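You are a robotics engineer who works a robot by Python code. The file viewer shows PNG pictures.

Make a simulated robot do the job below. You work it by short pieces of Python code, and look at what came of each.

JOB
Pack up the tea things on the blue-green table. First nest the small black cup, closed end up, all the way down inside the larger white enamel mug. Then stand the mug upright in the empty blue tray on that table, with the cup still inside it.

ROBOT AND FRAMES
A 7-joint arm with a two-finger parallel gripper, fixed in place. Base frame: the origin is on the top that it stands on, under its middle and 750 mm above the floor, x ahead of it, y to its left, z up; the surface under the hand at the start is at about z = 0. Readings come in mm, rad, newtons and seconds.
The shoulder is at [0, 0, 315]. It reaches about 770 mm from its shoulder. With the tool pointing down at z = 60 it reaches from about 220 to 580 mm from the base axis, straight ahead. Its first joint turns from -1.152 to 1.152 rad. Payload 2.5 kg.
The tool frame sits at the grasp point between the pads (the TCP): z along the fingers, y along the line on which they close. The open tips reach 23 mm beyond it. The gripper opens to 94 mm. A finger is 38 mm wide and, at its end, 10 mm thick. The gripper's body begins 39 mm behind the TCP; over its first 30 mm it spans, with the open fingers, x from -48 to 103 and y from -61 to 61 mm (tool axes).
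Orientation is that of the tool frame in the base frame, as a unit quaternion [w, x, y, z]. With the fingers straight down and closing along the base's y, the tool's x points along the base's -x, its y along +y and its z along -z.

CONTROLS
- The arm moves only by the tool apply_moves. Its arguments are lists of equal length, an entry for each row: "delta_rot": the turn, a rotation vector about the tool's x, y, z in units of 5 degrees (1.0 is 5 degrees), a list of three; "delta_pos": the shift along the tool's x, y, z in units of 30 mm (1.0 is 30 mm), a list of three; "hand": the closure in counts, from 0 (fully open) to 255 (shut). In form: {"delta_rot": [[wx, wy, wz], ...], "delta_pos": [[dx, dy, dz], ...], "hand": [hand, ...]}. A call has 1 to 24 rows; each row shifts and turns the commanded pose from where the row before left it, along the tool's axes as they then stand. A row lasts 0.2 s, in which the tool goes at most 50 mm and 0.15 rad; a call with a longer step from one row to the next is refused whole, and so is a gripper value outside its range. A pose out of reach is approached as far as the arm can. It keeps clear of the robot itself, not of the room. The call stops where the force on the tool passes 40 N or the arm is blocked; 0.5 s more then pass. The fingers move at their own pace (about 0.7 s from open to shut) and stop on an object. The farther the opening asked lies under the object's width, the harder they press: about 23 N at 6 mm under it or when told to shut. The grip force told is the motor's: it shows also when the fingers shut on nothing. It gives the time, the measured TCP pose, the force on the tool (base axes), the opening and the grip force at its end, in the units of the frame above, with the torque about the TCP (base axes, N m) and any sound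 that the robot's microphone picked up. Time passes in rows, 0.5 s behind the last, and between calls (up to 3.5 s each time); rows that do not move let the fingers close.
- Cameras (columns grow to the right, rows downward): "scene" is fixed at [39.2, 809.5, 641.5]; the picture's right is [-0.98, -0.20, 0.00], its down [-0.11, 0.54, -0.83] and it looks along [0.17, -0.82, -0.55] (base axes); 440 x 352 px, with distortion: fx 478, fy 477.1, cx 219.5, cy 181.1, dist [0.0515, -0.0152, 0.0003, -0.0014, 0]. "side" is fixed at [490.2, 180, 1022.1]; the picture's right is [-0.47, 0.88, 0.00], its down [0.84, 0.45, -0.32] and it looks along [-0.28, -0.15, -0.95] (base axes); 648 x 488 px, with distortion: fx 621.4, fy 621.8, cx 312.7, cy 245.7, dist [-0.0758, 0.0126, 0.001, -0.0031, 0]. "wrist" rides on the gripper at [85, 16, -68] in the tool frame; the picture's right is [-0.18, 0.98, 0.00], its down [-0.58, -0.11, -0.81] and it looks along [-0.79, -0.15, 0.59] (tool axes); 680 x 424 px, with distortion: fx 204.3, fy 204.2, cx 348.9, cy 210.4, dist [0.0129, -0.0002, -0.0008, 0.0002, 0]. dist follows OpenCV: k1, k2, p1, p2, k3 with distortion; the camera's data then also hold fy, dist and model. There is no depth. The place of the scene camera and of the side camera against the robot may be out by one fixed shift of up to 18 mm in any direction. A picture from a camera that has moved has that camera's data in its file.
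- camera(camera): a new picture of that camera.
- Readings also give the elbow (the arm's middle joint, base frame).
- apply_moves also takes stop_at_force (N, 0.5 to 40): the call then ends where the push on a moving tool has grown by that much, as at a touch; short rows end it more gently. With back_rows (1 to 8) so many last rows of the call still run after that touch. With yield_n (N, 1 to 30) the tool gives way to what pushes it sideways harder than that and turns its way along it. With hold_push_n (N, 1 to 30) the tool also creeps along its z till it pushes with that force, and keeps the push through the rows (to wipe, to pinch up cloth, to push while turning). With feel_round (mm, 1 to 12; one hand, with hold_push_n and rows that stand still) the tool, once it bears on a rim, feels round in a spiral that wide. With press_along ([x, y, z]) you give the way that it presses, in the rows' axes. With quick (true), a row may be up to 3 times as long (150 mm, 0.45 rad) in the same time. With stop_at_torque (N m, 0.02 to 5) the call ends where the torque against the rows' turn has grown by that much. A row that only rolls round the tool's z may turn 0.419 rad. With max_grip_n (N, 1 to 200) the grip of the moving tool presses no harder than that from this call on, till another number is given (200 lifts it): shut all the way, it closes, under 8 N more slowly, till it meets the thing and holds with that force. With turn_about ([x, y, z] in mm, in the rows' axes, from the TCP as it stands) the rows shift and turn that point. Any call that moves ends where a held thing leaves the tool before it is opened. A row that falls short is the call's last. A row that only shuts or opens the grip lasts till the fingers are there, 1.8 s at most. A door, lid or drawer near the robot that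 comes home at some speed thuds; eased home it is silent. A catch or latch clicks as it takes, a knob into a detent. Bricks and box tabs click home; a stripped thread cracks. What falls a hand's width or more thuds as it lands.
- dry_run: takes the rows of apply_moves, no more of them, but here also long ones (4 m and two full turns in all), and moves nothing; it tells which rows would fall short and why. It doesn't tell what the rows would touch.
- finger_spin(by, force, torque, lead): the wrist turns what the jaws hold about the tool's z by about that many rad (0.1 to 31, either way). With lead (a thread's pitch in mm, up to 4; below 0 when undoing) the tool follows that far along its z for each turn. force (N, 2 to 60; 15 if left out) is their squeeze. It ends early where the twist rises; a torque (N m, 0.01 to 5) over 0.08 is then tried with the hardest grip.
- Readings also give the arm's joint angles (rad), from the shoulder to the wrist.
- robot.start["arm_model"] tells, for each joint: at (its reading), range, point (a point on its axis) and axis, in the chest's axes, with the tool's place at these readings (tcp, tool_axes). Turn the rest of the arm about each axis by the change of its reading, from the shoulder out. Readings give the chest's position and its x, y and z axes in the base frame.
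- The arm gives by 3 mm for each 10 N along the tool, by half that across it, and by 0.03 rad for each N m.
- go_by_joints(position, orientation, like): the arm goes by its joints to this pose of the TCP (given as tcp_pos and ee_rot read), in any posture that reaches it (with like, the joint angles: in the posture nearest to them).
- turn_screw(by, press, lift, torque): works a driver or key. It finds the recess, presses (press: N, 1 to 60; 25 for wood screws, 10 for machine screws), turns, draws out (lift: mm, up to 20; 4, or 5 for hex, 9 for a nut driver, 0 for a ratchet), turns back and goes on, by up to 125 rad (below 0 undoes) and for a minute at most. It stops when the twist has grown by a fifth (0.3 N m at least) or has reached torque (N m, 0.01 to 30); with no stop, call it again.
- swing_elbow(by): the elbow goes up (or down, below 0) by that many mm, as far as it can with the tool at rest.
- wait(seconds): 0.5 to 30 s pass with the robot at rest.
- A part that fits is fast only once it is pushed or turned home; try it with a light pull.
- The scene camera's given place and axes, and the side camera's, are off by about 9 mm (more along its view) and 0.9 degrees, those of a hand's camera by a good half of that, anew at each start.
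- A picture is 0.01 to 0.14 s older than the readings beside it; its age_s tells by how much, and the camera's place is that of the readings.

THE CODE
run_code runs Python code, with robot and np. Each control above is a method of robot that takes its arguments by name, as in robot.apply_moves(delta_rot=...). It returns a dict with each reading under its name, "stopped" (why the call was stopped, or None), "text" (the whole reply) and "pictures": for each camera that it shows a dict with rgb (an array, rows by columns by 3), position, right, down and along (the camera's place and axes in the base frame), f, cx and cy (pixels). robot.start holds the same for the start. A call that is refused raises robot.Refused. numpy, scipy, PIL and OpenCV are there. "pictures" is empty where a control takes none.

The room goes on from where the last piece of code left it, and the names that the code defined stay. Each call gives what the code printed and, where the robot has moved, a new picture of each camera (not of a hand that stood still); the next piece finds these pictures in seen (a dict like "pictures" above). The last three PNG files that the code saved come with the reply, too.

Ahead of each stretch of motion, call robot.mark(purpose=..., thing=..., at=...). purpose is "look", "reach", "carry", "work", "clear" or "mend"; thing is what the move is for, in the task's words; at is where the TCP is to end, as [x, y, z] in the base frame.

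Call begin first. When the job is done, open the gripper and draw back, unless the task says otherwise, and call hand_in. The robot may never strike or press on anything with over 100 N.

Request:
begin()

```text
The code runs in /workdir/runs/start0.
time: 0.0
tcp_pos: [242.3, 305.3, 306.5]
ee_rot: [0.0, 0.0, 1.0, 0.0]
wrist_force: [0.6, -0.3, -0.6]
torque: [-0.02, -0.02, -0.04]
width: 94.0
gripper_force: 0.0
joint angles: [-0.86, 0.291, 0.047, 1.77, -0.016, 1.08, 0.913]
elbow: [72.0, 84.4, 591.3]
chest position: [0.1, -0.5, 315.6]
chest axes: [[1.0, 0.0004, 0.0], [-0.0004, 1.0, 0.0], [0.0, 0.0, 1.0]]
at 0 s; pictures: scene, wrist, side
```

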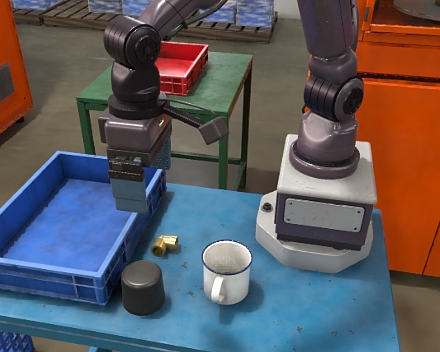

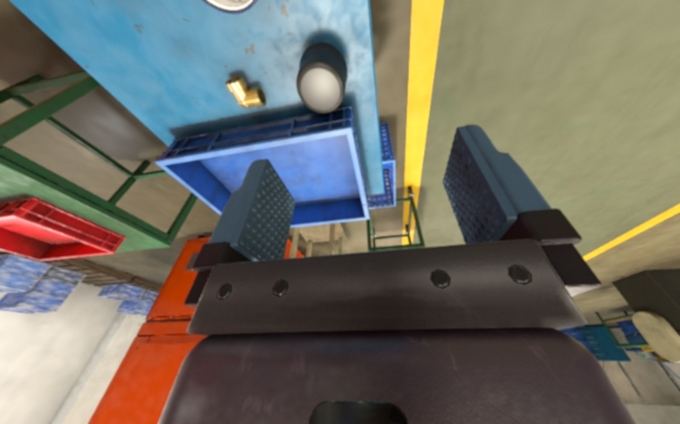

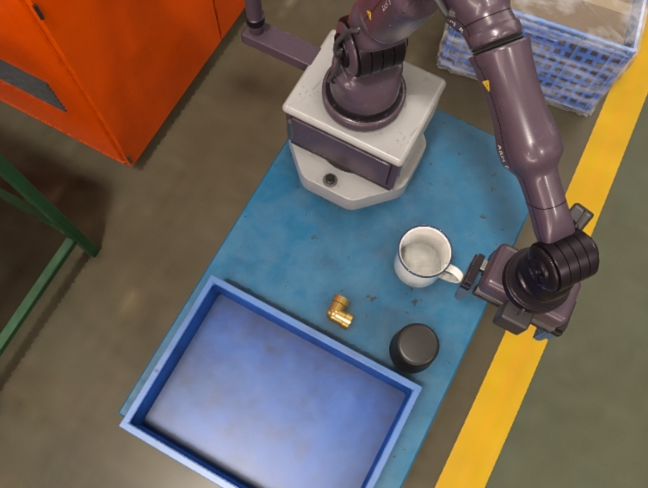

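```python
import cv2, json
from PIL import Image
s=robot.start
print({k:v for k,v in s.items() if k not in('pictures',)})
for k,p in s['pictures'].items():
    print(k,{a:b for a,b in p.items() if a!='rgb'})
def crop(p,box,sc,name):
    im=Image.fromarray(np.asarray(p['rgb']).astype(np.uint8)).crop(box)
    im=im.resize((im.width*sc,im.height*sc),Image.BICUBIC); im.save(name)
P0=s['pictures']
crop(P0['side'],(370,205,490,395),6,'a.png')
crop(P0['scene'],(105,220,275,330),7,'b.png')
crop(P0['wrist'],(190,0,400,140),5,'c.png')
```

```text
{'stopped': None, 'text': 'time: 0.0\ntcp_pos: [242.3, 305.3, 306.5]\nee_rot: [0.0, 0.0, 1.0, 0.0]\nwrist_force: [0.6, -0.3, -0.6]\ntorque: [-0.02, -0.02, -0.04]\nwidth: 94.0\ngripper_force: 0.0\njoint angles: [-0.86, 0.291, 0.047, 1.77, -0.016, 1.08, 0.913]\nelbow: [72.0, 84.4, 591.3]\nchest position: [0.1, -0.5, 315.6]\nchest axes: [[1.0, 0.0004, 0.0], [-0.0004, 1.0, 0.0], [0.0, 0.0, 1.0]]', 'time': 0.0, 'tcp_pos': [242.3, 305.3, 306.5], 'ee_rot': [0.0, 0.0, 1.0, 0.0], 'wrist_force': [0.6, -0.3, -0.6], 'torque': [-0.02, -0.02, -0.04], 'width': 94.0, 'gripper_force': 0.0, 'joint angles': [-0.86, 0.291, 0.047, 1.77, -0.016, 1.08, 0.913], 'elbow': [72.0, 84.4, 591.3], 'chest position': [0.1, -0.5, 315.6], 'chest axes': [[1.0, 0.0004, 0.0], [-0.0004, 1.0, 0.0], [0.0, 0.0, 1.0]], 'arm_model': {'at': [-0.86027, 0.29182, 0.048, 1.77029, -0.01553, 1.07984, 0.91316], 'range': [[-1.11701, 1.11701], [-1.46608, 2.05949], [-2.56563, 2.56563], [0.03491, 2.56563], [-2.86234, 2.86234], [-2.00713, 2.00713], [-3.00197, 3.00197]], 'point': [[0.0, 0.0, -115.0], [0.0, 0.0, 0.0], [16.9, 19.6, 86.2], [72.4, 86.1, 279.5], [132.3, 163.1, 258.3], [242.2, 305.5, 162.2], [242.2, 305.5, 98.2]], 'axis': [[0.0, 0.0, -1.0], [-0.758, 0.6522, 0.0], [0.1876, 0.218, 0.9577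], [-0.7871, 0.6167, 0.0138], [0.5388, 0.6982, -0.4714], [-0.7916, 0.611, 0.0001], [0.0, 0.0, -1.0]], 'slides': [False, False, False, False, False, False, False], 'tcp': [242.2, 305.5, -8.8], 'tool_axes': [[-1.0, -0.0003, 0.0], [-0.0003, 1.0, 0.0], [0.0, 0.0, -1.0]]}}
scene {'position': array([ 39.2, 809.5, 641.5]), 'right': array([-0.979 , -0.2038,  0.    ]), 'down': array([-0.1129,  0.5422, -0.8326]), 'along': array([ 0.1697, -0.8151, -0.5539]), 'f': 478.0, 'cx': 219.5, 'cy': 181.1, 'fy': 477.1, 'dist': array([ 0.0515, -0.0152,  0.0003, -0.0014,  0.    ]), 'model': 'radial', 'age_s': 0.045}
wrist {'position': array([155.9, 322.8, 373.7]), 'right': array([0.184 , 0.9829, 0.0016]), 'down': array([ 0.5819, -0.1103,  0.8058]), 'along': array([ 0.7922, -0.1473, -0.5922]), 'f': 204.3, 'cx': 348.9, 'cy': 210.4, 'fy': 204.2, 'dist': array([ 0.0129, -0.0002, -0.0008,  0.0002,  0.    ]), 'model': 'radial', 'age_s': 0.023}
side {'position': array([ 490.2,  180. , 1022.1]), 'right': array([-0.4741,  0.8805,  0.    ]), 'down': array([ 0.8355,  0.4499, -0.3156]), 'along': array([-0.2779, -0.1496, -0.9489]), 'f': 621.4, 'cx': 312.7, 'cy': 245.7, 'fy': 621.8, 'dist': array([-0.0758,  0.0126,  0.001 , -0.0031,  0.    ]), 'model': 'radial', 'age_s': 0.05}
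at 0 s; pictures: a.png, b.png, c.png
```

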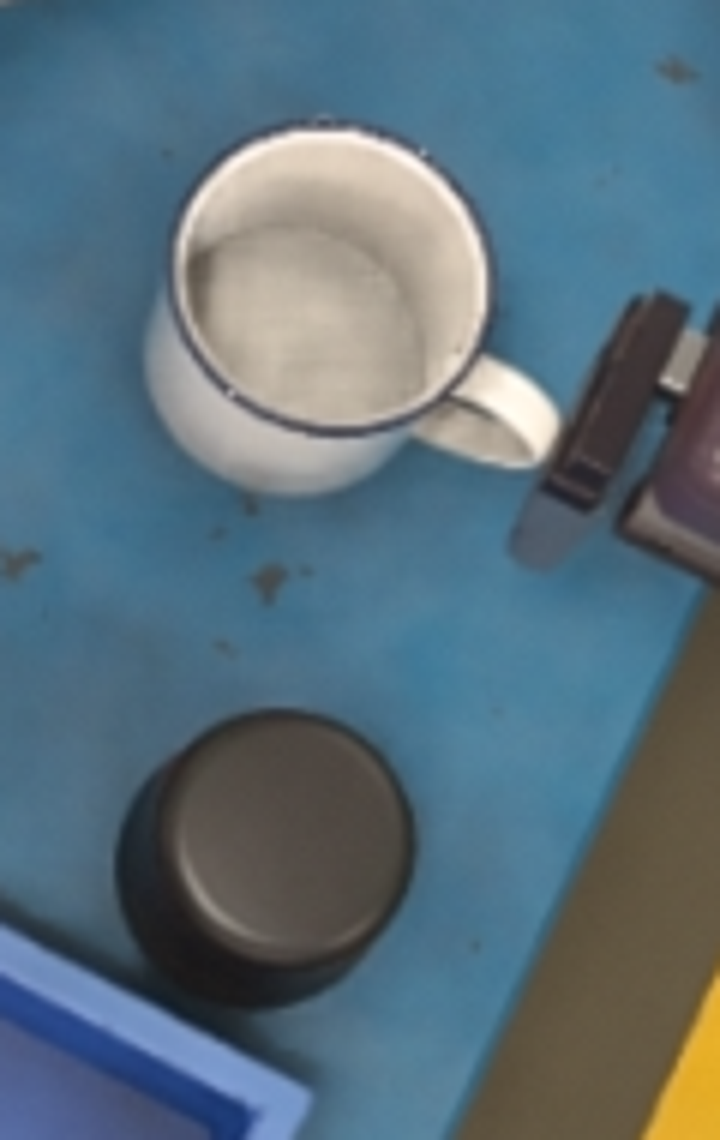

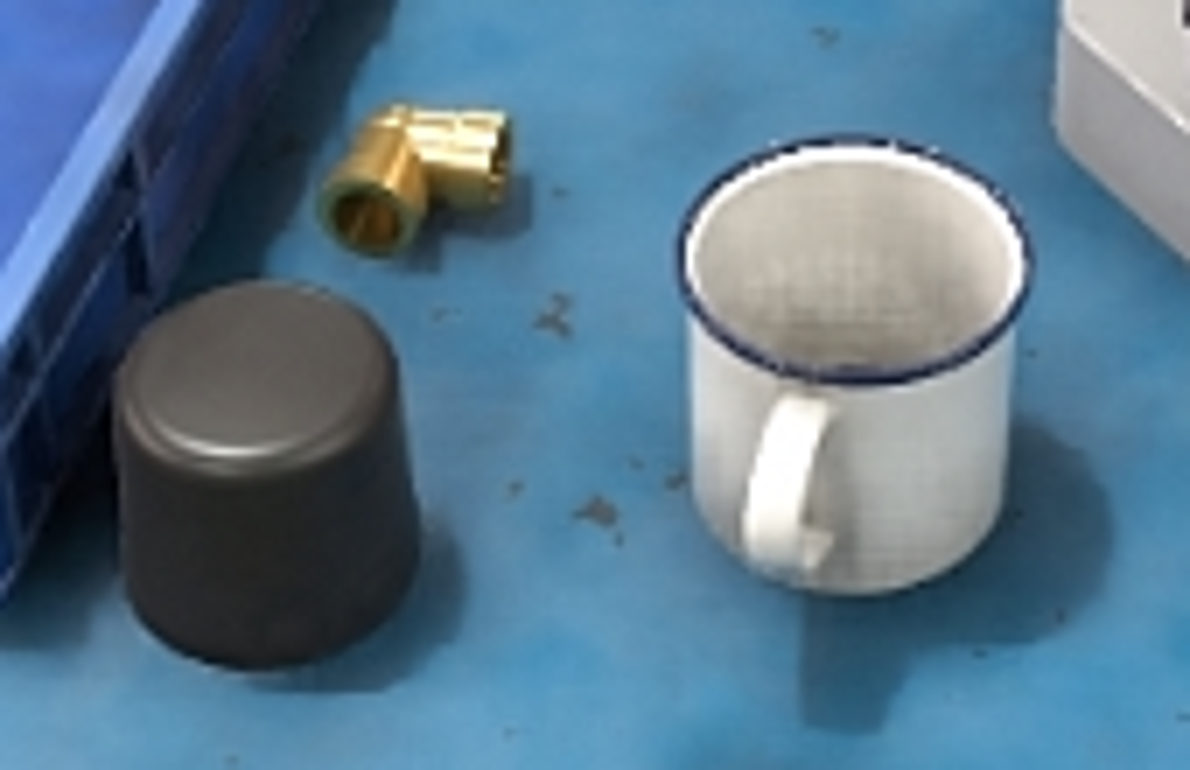

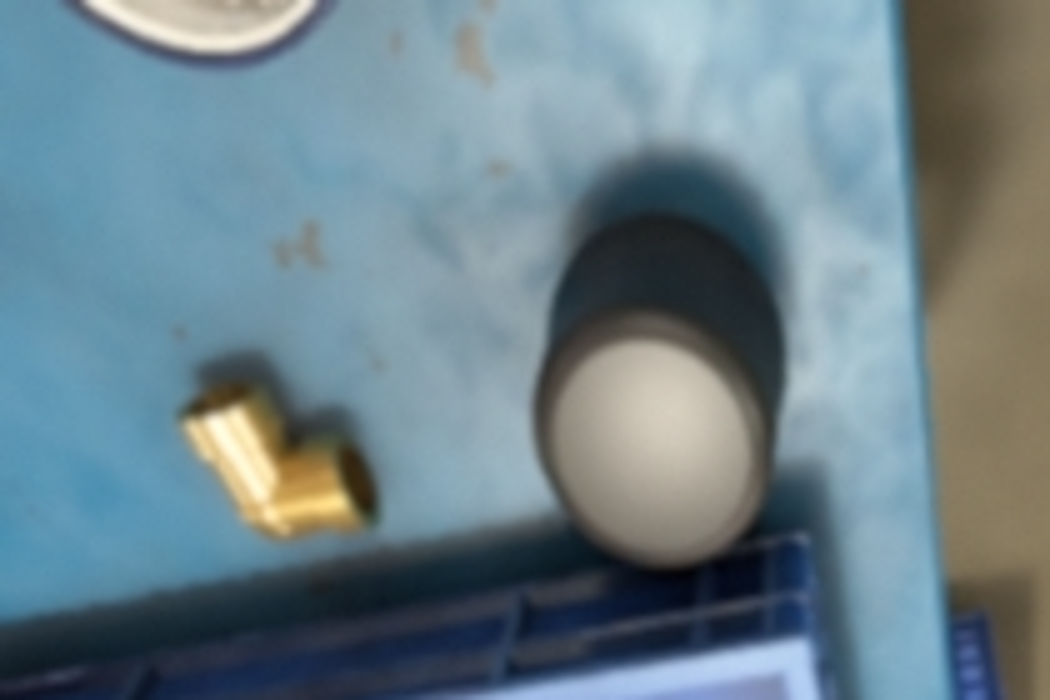

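```python
def Kd(p): return np.array([[p['f'],0,p['cx']],[0,p['fy'],p['cy']],[0,0,1.]]),np.array(p['dist'],float)
def Rm(p):
    R=np.array([p['right'],p['down'],p['along']],float)
    u,_,vt=np.linalg.svd(R); return u@vt
def ray(p,uv):
    K,d=Kd(p); x=cv2.undistortPoints(np.array([[uv]],float),K,d)[0,0]
    v=Rm(p).T@np.array([x[0],x[1],1.]); return np.array(p['position'],float),v/np.linalg.norm(v)
def onz(p,uv,z):
    o,v=ray(p,uv); return o+v*(z-o[2])/v[2]
def proj(p,X):
    K,d=Kd(p); X=np.atleast_2d(np.array(X,float)); Xc=(X-np.array(p['position']))@Rm(p).T
    return cv2.projectPoints(Xc,np.zeros(3),np.zeros(3),K,d)[0][:,0]
def tri(obs):
    A=np.zeros((3,3));b=np.zeros(3);rs=[ray(p,uv) for p,uv in obs]
    for o,v in rs:
        M=np.eye(3)-np.outer(v,v);A+=M;b+=M@o
    X=np.linalg.solve(A,b)
    return X,[round(float(np.linalg.norm(np.cross(X-o,v))),1) for o,v in rs]
np.set_printoptions(precision=2,suppress=True)
sd,sc,wr=P0['side'],P0['scene'],P0['wrist']
fa=lambda x,y:(370+(x+.5)/6-.5,205+(y+.5)/6-.5)
fb=lambda x,y:(105+(x+.5)/7-.5,220+(y+.5)/7-.5)
fc=lambda x,y:(190+(x+.5)/5-.5,0+(y+.5)/5-.5)
print('mug rim',tri([(sd,fa(332,277)),(sc,fb(855,258))]))
print('cup top',tri([(sd,fa(287,836)),(sc,fb(256,372))]),tri([(sd,fa(287,836)),(sc,fb(256,372)),(wr,fc(652,445))]))
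print('spot',tri([(sd,fa(268,581)),(sc,fb(597,511))]),tri([(sd,fa(268,581)),(sc,fb(597,511)),(wr,fc(470,48))]))
for n,p,uv in(('sd',sd,fa(268,581)),('sc',sc,fb(597,511)),('wr',wr,fc(470,48))): print(n,onz(p,uv,0))
for n,p,uv in(('sd',sd,fa(15,563)),('sc',sc,fb(555,318)),('wr',wr,fc(305,247))): print(n,onz(p,uv,0))
for n,p,uv in(('sd',sd,fa(224,648)),('sc',sc,fb(516,487)),('wr',wr,fc(497,168))): print(n,onz(p,uv,0))
crop(sd,(0,0,648,488),2,'a.png');crop(sc,(0,0,440,352),3,'b.png');crop(wr,(0,0,680,424),2,'c.png')
```

```text
mug rim (array([144.67, 197.91,  76.66]), [9.7, 9.7])
cup top (array([281.7 , 253.11,  63.1 ]), [9.4, 9.4]) (array([280.62, 255.13,  62.2 ]), [10.0, 9.4, 3.9])
spot (array([206.05, 222.02,  -0.08]), [10.4, 10.4]) (array([204.61, 223.95,  -0.83]), [10.5, 10.7, 4.1])
sd [196.74 216.93   0.  ]
sc [214.08 229.33   0.  ]
wr [202.02 227.6    0.  ]
sd [225.84 151.63   0.  ]
sc [243.28 163.55   0.  ]
wr [232.49 161.06   0.  ]
sd [219.93 214.28   0.  ]
sc [236.61 225.54   0.  ]
wr [225.82 224.43   0.  ]
at 0 s; pictures: a.png, b.png, c.png
```

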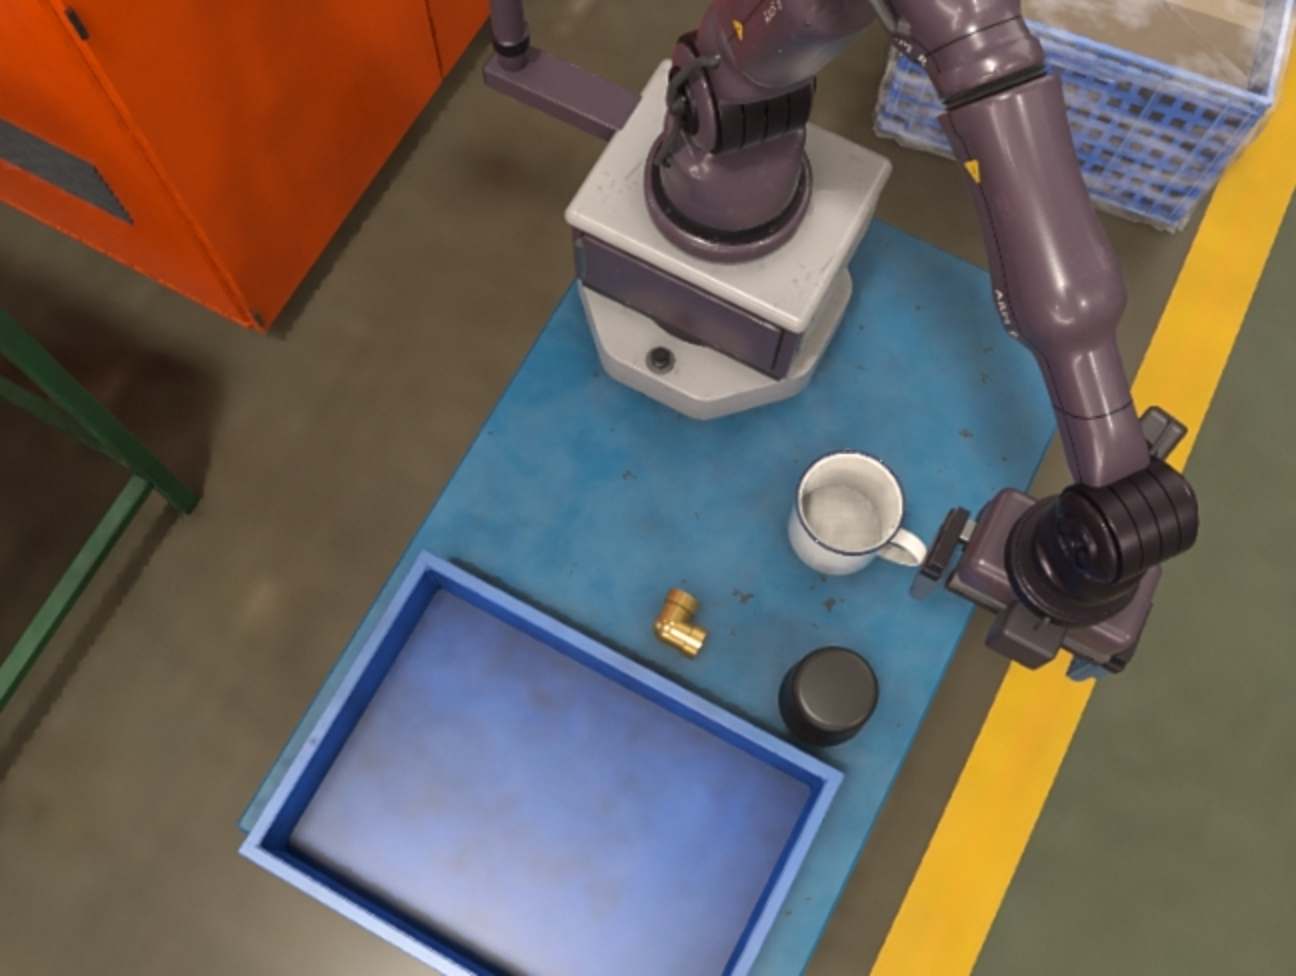

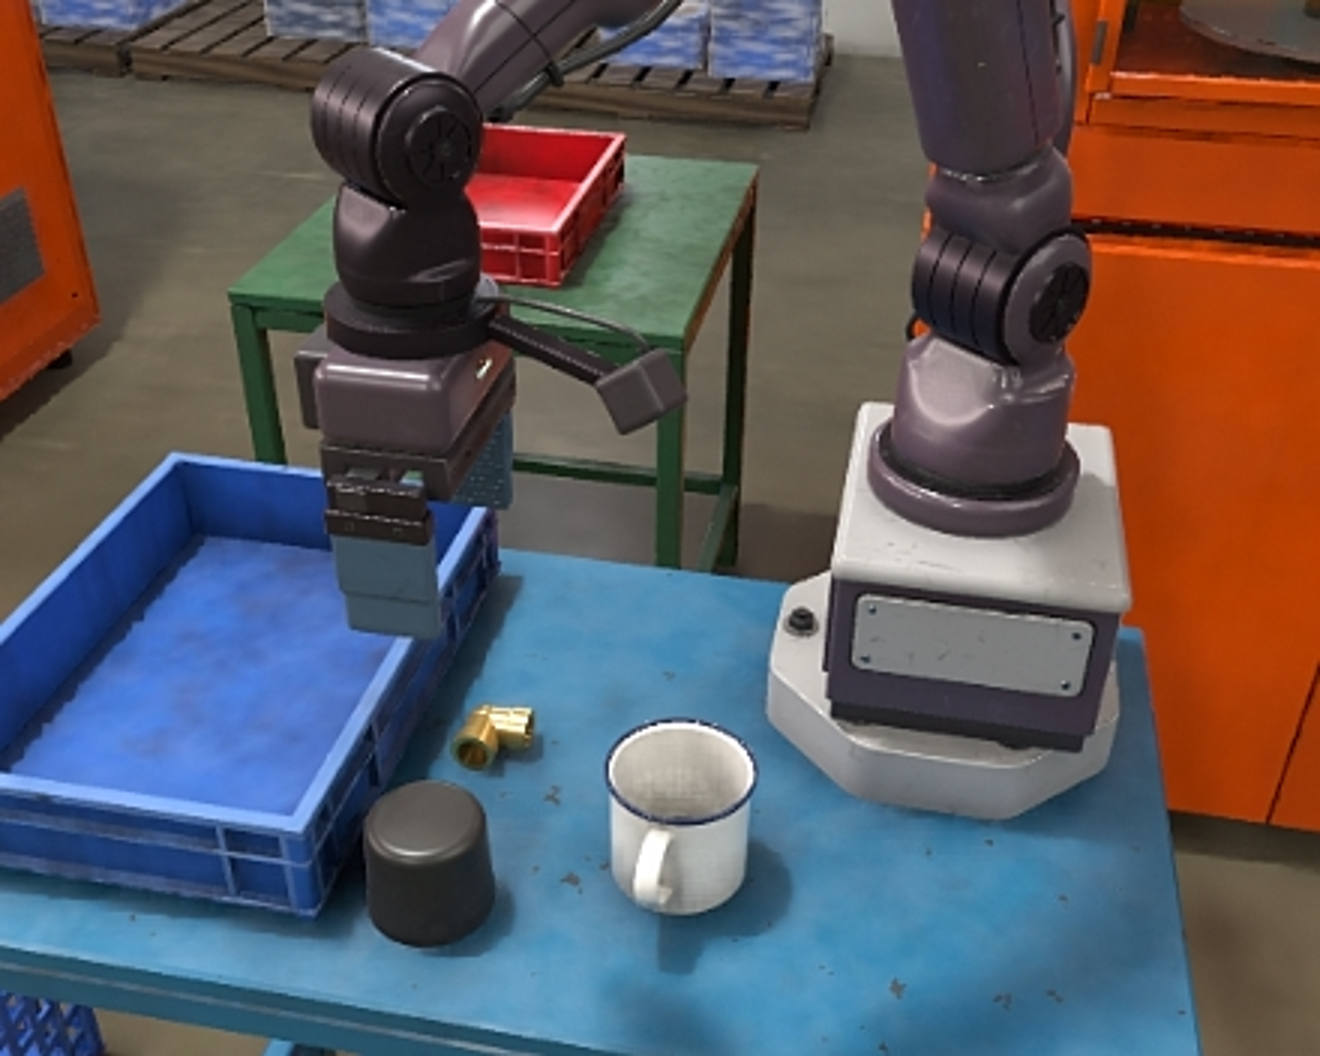

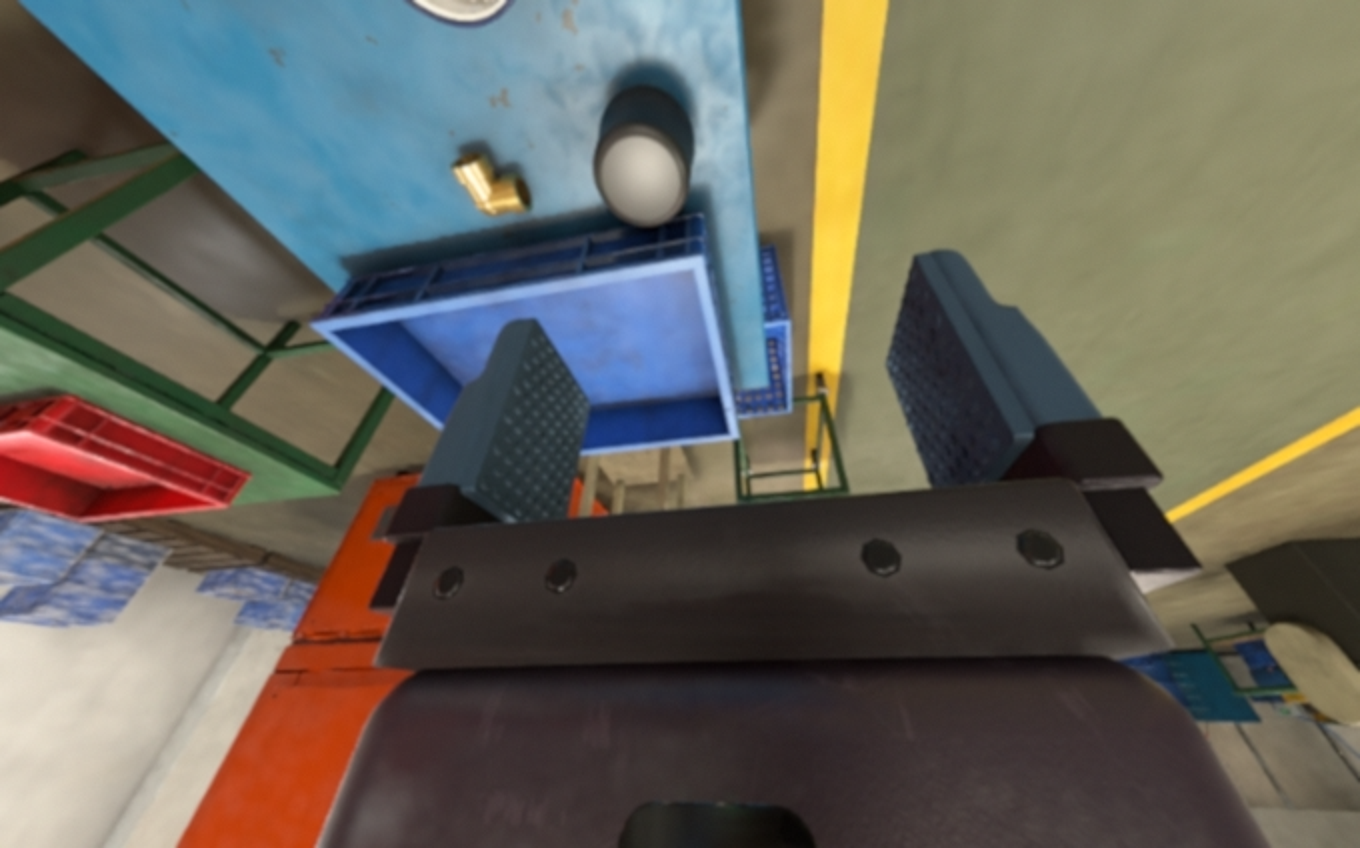

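```python
def avgpic(cam,n=6):
    ps=[robot.camera(camera=cam)['pictures'][cam] for _ in range(n)]
    p=dict(ps[-1]); p['rgb']=np.mean([np.asarray(q['rgb'],float) for q in ps],0); return p
A0={c:avgpic(c) for c in('side','scene','wrist')}
sd,sc,wr=A0['side'],A0['scene'],A0['wrist']
print(wr['position'],wr['along'])
from PIL import ImageDraw
def view(p,box,scl,name,curves=(),pts=(),gamma=1.0,grid=0):
    a=(np.clip(np.asarray(p['rgb'],float)/255,0,1)**gamma*255).astype(np.uint8)
    im=Image.fromarray(a).crop(box); im=im.resize((im.width*scl,im.height*scl),Image.BICUBIC)
    d=ImageDraw.Draw(im); T=lambda uv:((uv[0]-box[0]+.5)*scl-.5,(uv[1]-box[1]+.5)*scl-.5)
    cols=['red','lime','yellow','magenta','cyan','orange']
    for i,c in enumerate(curves):
        for uv in c:
            x,y=T(uv); d.ellipse([x-1,y-1,x+1,y+1],fill=cols[i%6])
    for i,uv in enumerate(pts):
        x,y=T(uv); d.line([x-5,y,x+5,y],fill='red'); d.line([x,y-5,x,y+5],fill='red'); d.text((x+5,y+5),str(i),fill='yellow')
    if grid:
        for u in range(-(-box[0]//grid)*grid,box[2],grid):
            x,_=T((u,0)); d.line([x,0,x,8],fill='yellow'); d.text((x+2,8),str(u),fill='yellow')
        for v in range(-(-box[1]//grid)*grid,box[3],grid):
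            _,y=T((0,v)); d.line([0,y,8,y],fill='yellow'); d.text((10,y-4),str(v),fill='yellow')
    im.save(name)
def circ(c,r,z,n=60,a0=0,a1=2*np.pi):
    t=np.linspace(a0,a1,n,endpoint=False); return np.c_[c[0]+r*np.cos(t),c[1]+r*np.sin(t),np.full(n,z)]
def fitc(p,uvs,z):
    X=np.array([onz(p,uv,z)[:2] for uv in uvs]); A=np.c_[2*X,np.ones(len(X))]; s=np.linalg.lstsq(A,(X**2).sum(1),rcond=None)[0]
    r=np.sqrt(s[2]+s[0]**2+s[1]**2); return s[:2],round(2*r,1),round(float(np.std(np.linalg.norm(X-s[:2],axis=1))),2)
print('mug rim outer sd',fitc(sd,[fa(*q) for q in[(325,118),(497,285),(340,437),(168,270),(215,160),(450,170),(455,390),(215,385)]],77))
print('mug rim inner sd',fitc(sd,[fa(*q) for q in[(325,128),(487,285),(340,425),(178,270)]],77))
print('mug rim outer sc',fitc(sc,[fb(*q) for q in[(855,133),(1035,262),(860,386),(675,255)]],77))
print('mug base sc',fitc(sc,[fb(*q) for q in[(692,490),(850,596),(1004,490),(950,568)]],2))
print('cup top sd',fitc(sd,[fa(*q) for q in[(285,708),(416,840),(290,968),(158,835)]],62))
print('cup top sc',fitc(sc,[fb(*q) for q in[(260,280),(400,375),(250,475),(114,385)]],62))
print('cup base sc',fitc(sc,[fb(*q) for q in[(121,570),(160,640),(255,670),(370,630),(420,545)]],0))
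print('cup base sd',fitc(sd,[fa(*q) for q in[(115,870),(150,965),(250,1008),(330,985),(140,795)]],0))
view(sd,(380,310,450,385),14,'a.png',gamma=.6,grid=10);view(sc,(110,250,180,325),14,'b.png',gamma=.6,grid=10);view(wr,(285,30,360,125),11,'c.png',gamma=.6,grid=10)
```

```text
[155.9 322.8 373.7] [ 0.79 -0.15 -0.59]
mug rim outer sd (array([134.96, 193.58]), np.float64(89.2), 0.31)
mug rim inner sd (array([134.79, 193.49]), np.float64(83.3), 0.08)
mug rim outer sc (array([152.49, 204.24]), np.float64(89.7), 0.56)
mug base sc (array([153.38, 206.07]), np.float64(80.7), 0.06)
cup top sd (array([273.44, 248.36]), np.float64(67.4), 0.1)
cup top sc (array([288.65, 258.98]), np.float64(67.4), 0.58)
cup base sc (array([290.58, 259.11]), np.float64(74.2), 0.3)
cup base sd (array([274.32, 247.67]), np.float64(73.1), 0.29)
at 0 s; pictures: a.png, b.png, c.png
```

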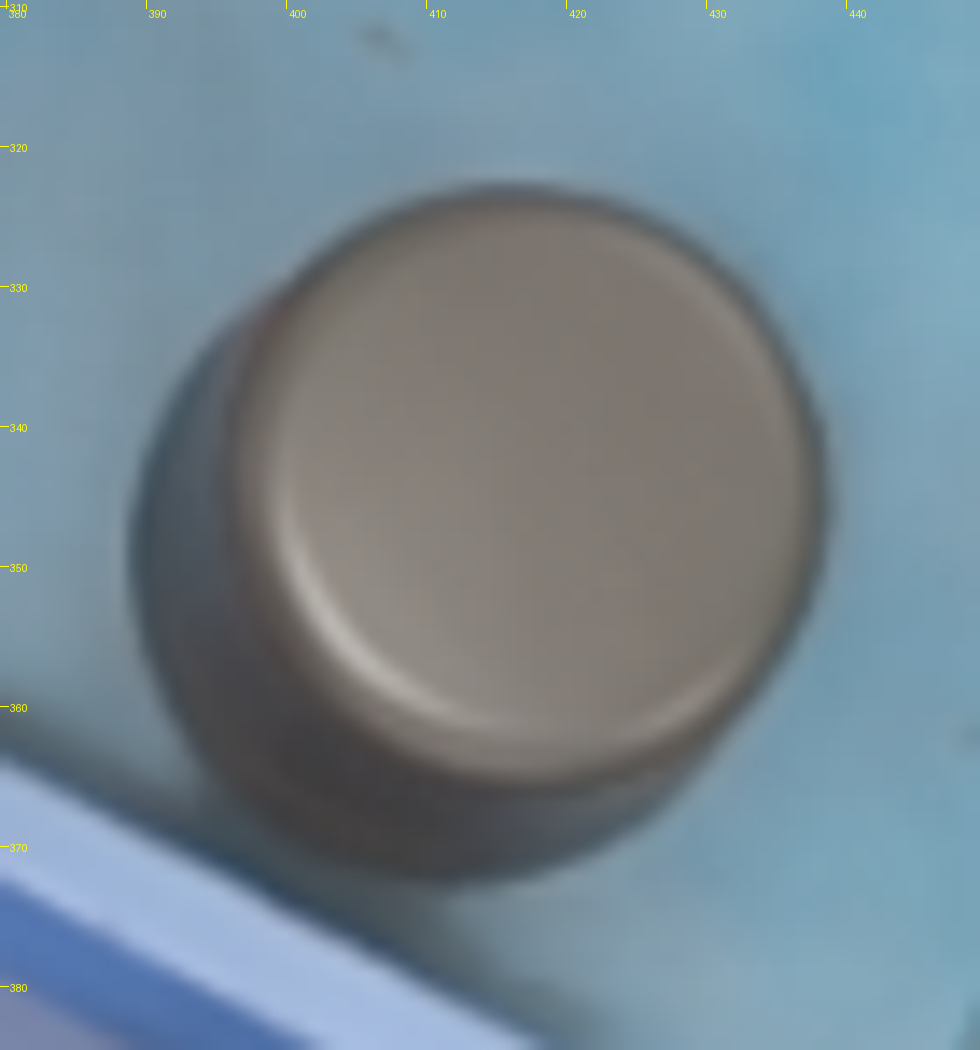

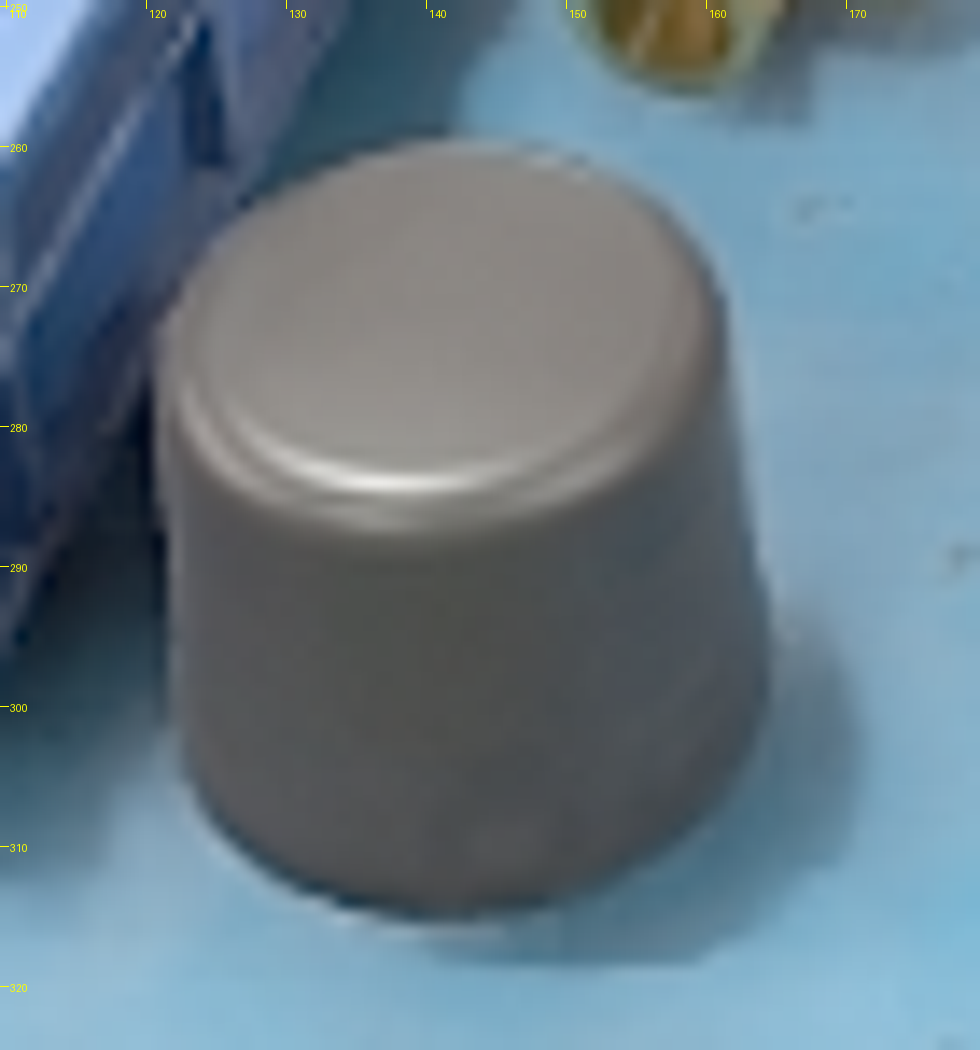

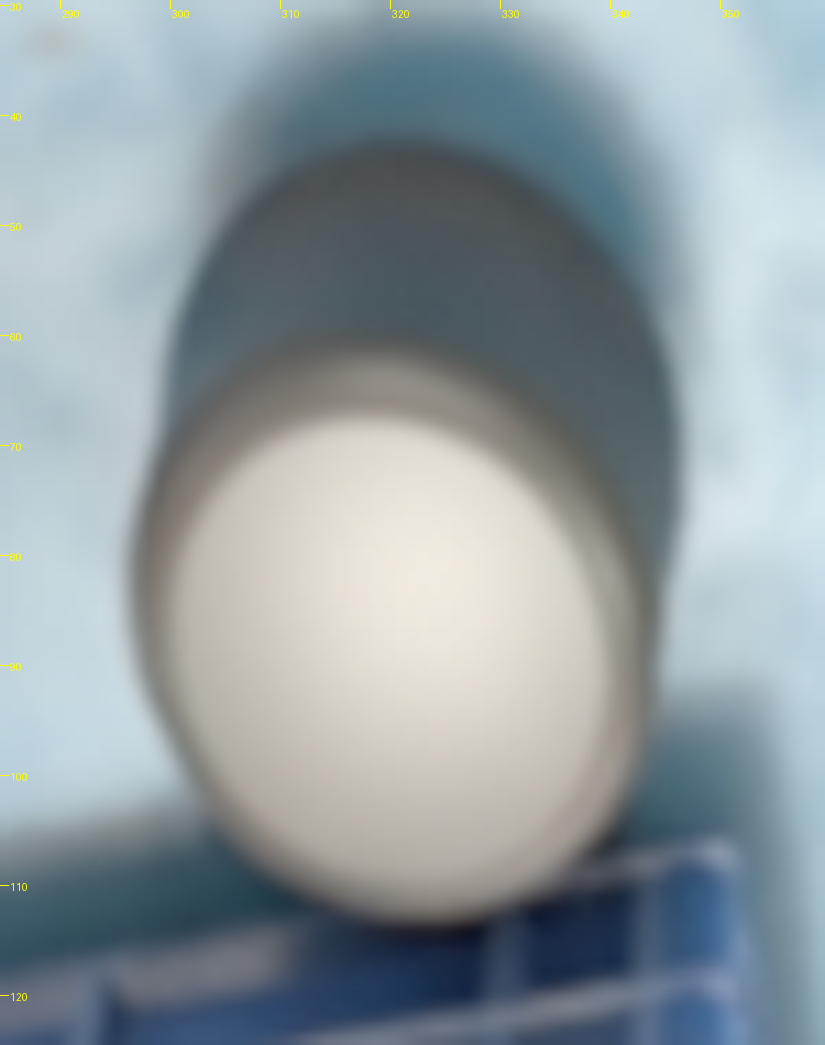

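```python
def ortho(p,z=0,xr=(-150,420),yr=(-150,380),s=2):
    xs=np.arange(xr[0],xr[1],1/s);ys=np.arange(yr[0],yr[1],1/s)
    Y,X=np.meshgrid(ys,xs)
    W=np.c_[X.ravel(),Y.ravel(),np.full(X.size,z)]
    Xc=(W-np.array(p['position']))@Rm(p).T
    x=Xc[:,0]/Xc[:,2];y=Xc[:,1]/Xc[:,2];r2=x*x+y*y;k1,k2,p1,p2,k3=p['dist']
    f=1+k1*r2+k2*r2*r2
    u=p['f']*(x*f+2*p1*x*y+p2*(r2+2*x*x))+p['cx'];v=p['fy']*(y*f+p1*(r2+2*y*y)+2*p2*x*y)+p['cy']
    u[(Xc[:,2]<1)|(r2>6)]=-100
    return cv2.remap(np.asarray(p['rgb'],np.float32),u.reshape(X.shape).astype(np.float32),v.reshape(X.shape).astype(np.float32),cv2.INTER_CUBIC)
def saveortho(p,name,z=0,xr=(-150,420),yr=(-150,380),s=2,g=50):
    im=Image.fromarray(np.clip(ortho(p,z,xr,yr,s),0,255).astype(np.uint8));d=ImageDraw.Draw(im)
    for x in range(-(-xr[0]//g)*g,xr[1],g): d.line([0,(x-xr[0])*s,8,(x-xr[0])*s],fill='yellow');d.text((10,(x-xr[0])*s-4),'x%d'%x,fill='yellow')
    for y in range(-(-yr[0]//g)*g,yr[1],g): d.line([(y-yr[0])*s,0,(y-yr[0])*s,8],fill='yellow');d.text(((y-yr[0])*s,10),'y%d'%y,fill='yellow')
    im.save(name)
saveortho(sd,'a.png');saveortho(sc,'b.png');saveortho(wr,'c.png')
```

```text
at 0 s; pictures: a.png, b.png, c.png
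```

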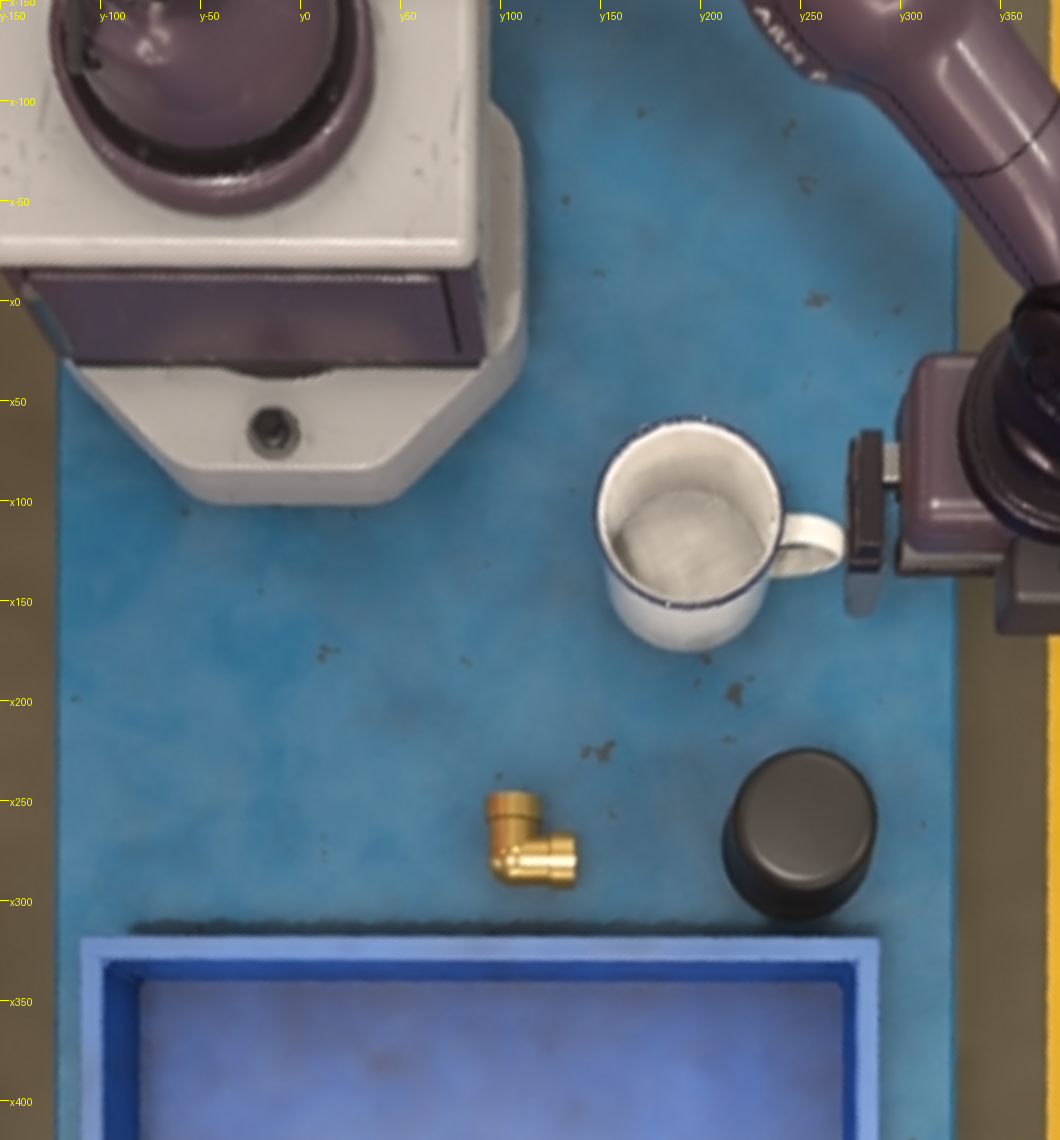

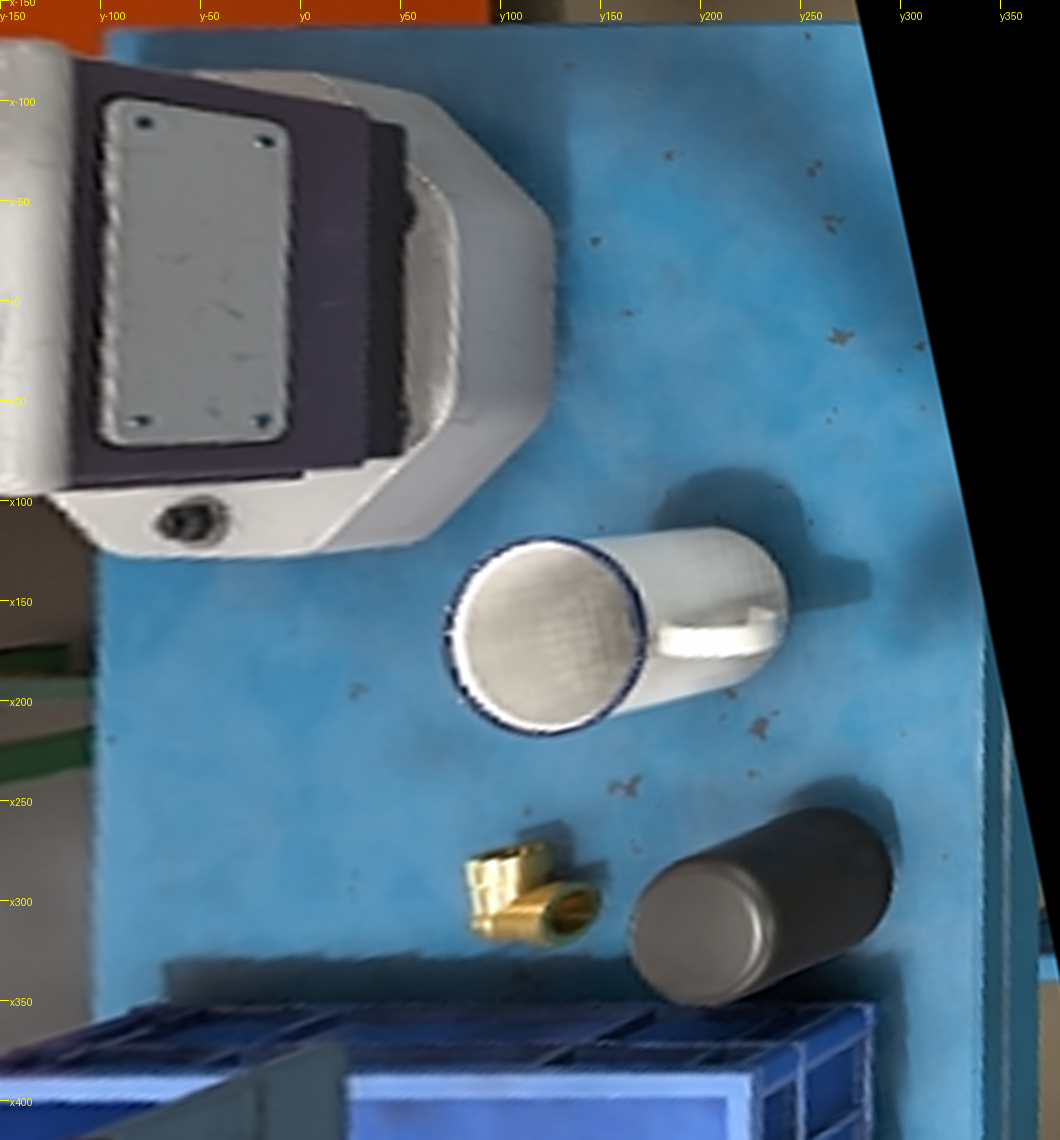

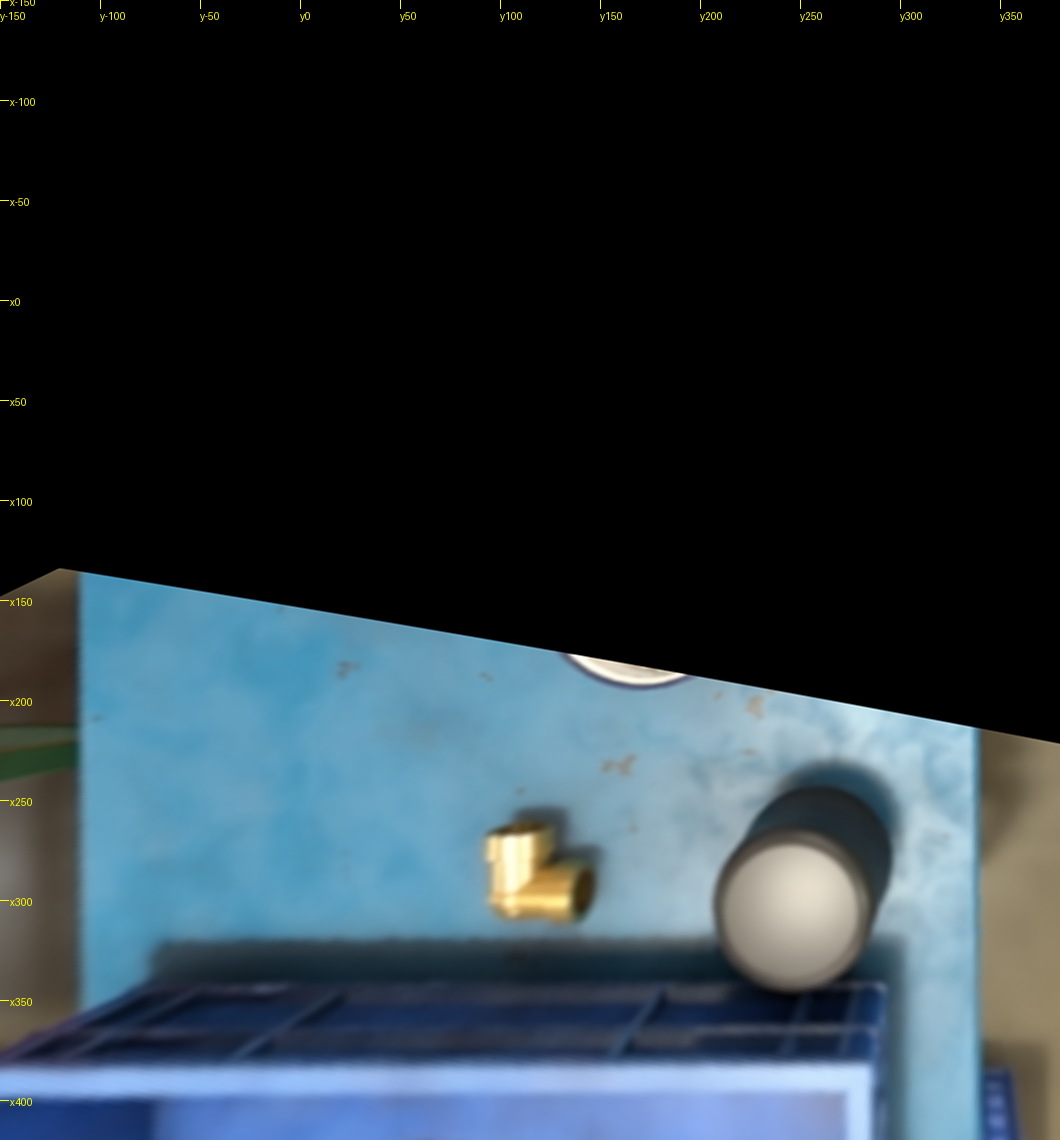

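```python
view(sd,(270,20,460,220),6,'a.png',grid=10);view(sc,(245,120,395,285),7,'b.png',grid=10);view(sc,(90,110,190,225),10,'c.png',grid=10,gamma=.7)
```

```text
at 0 s; pictures: a.png, b.png, c.png
```

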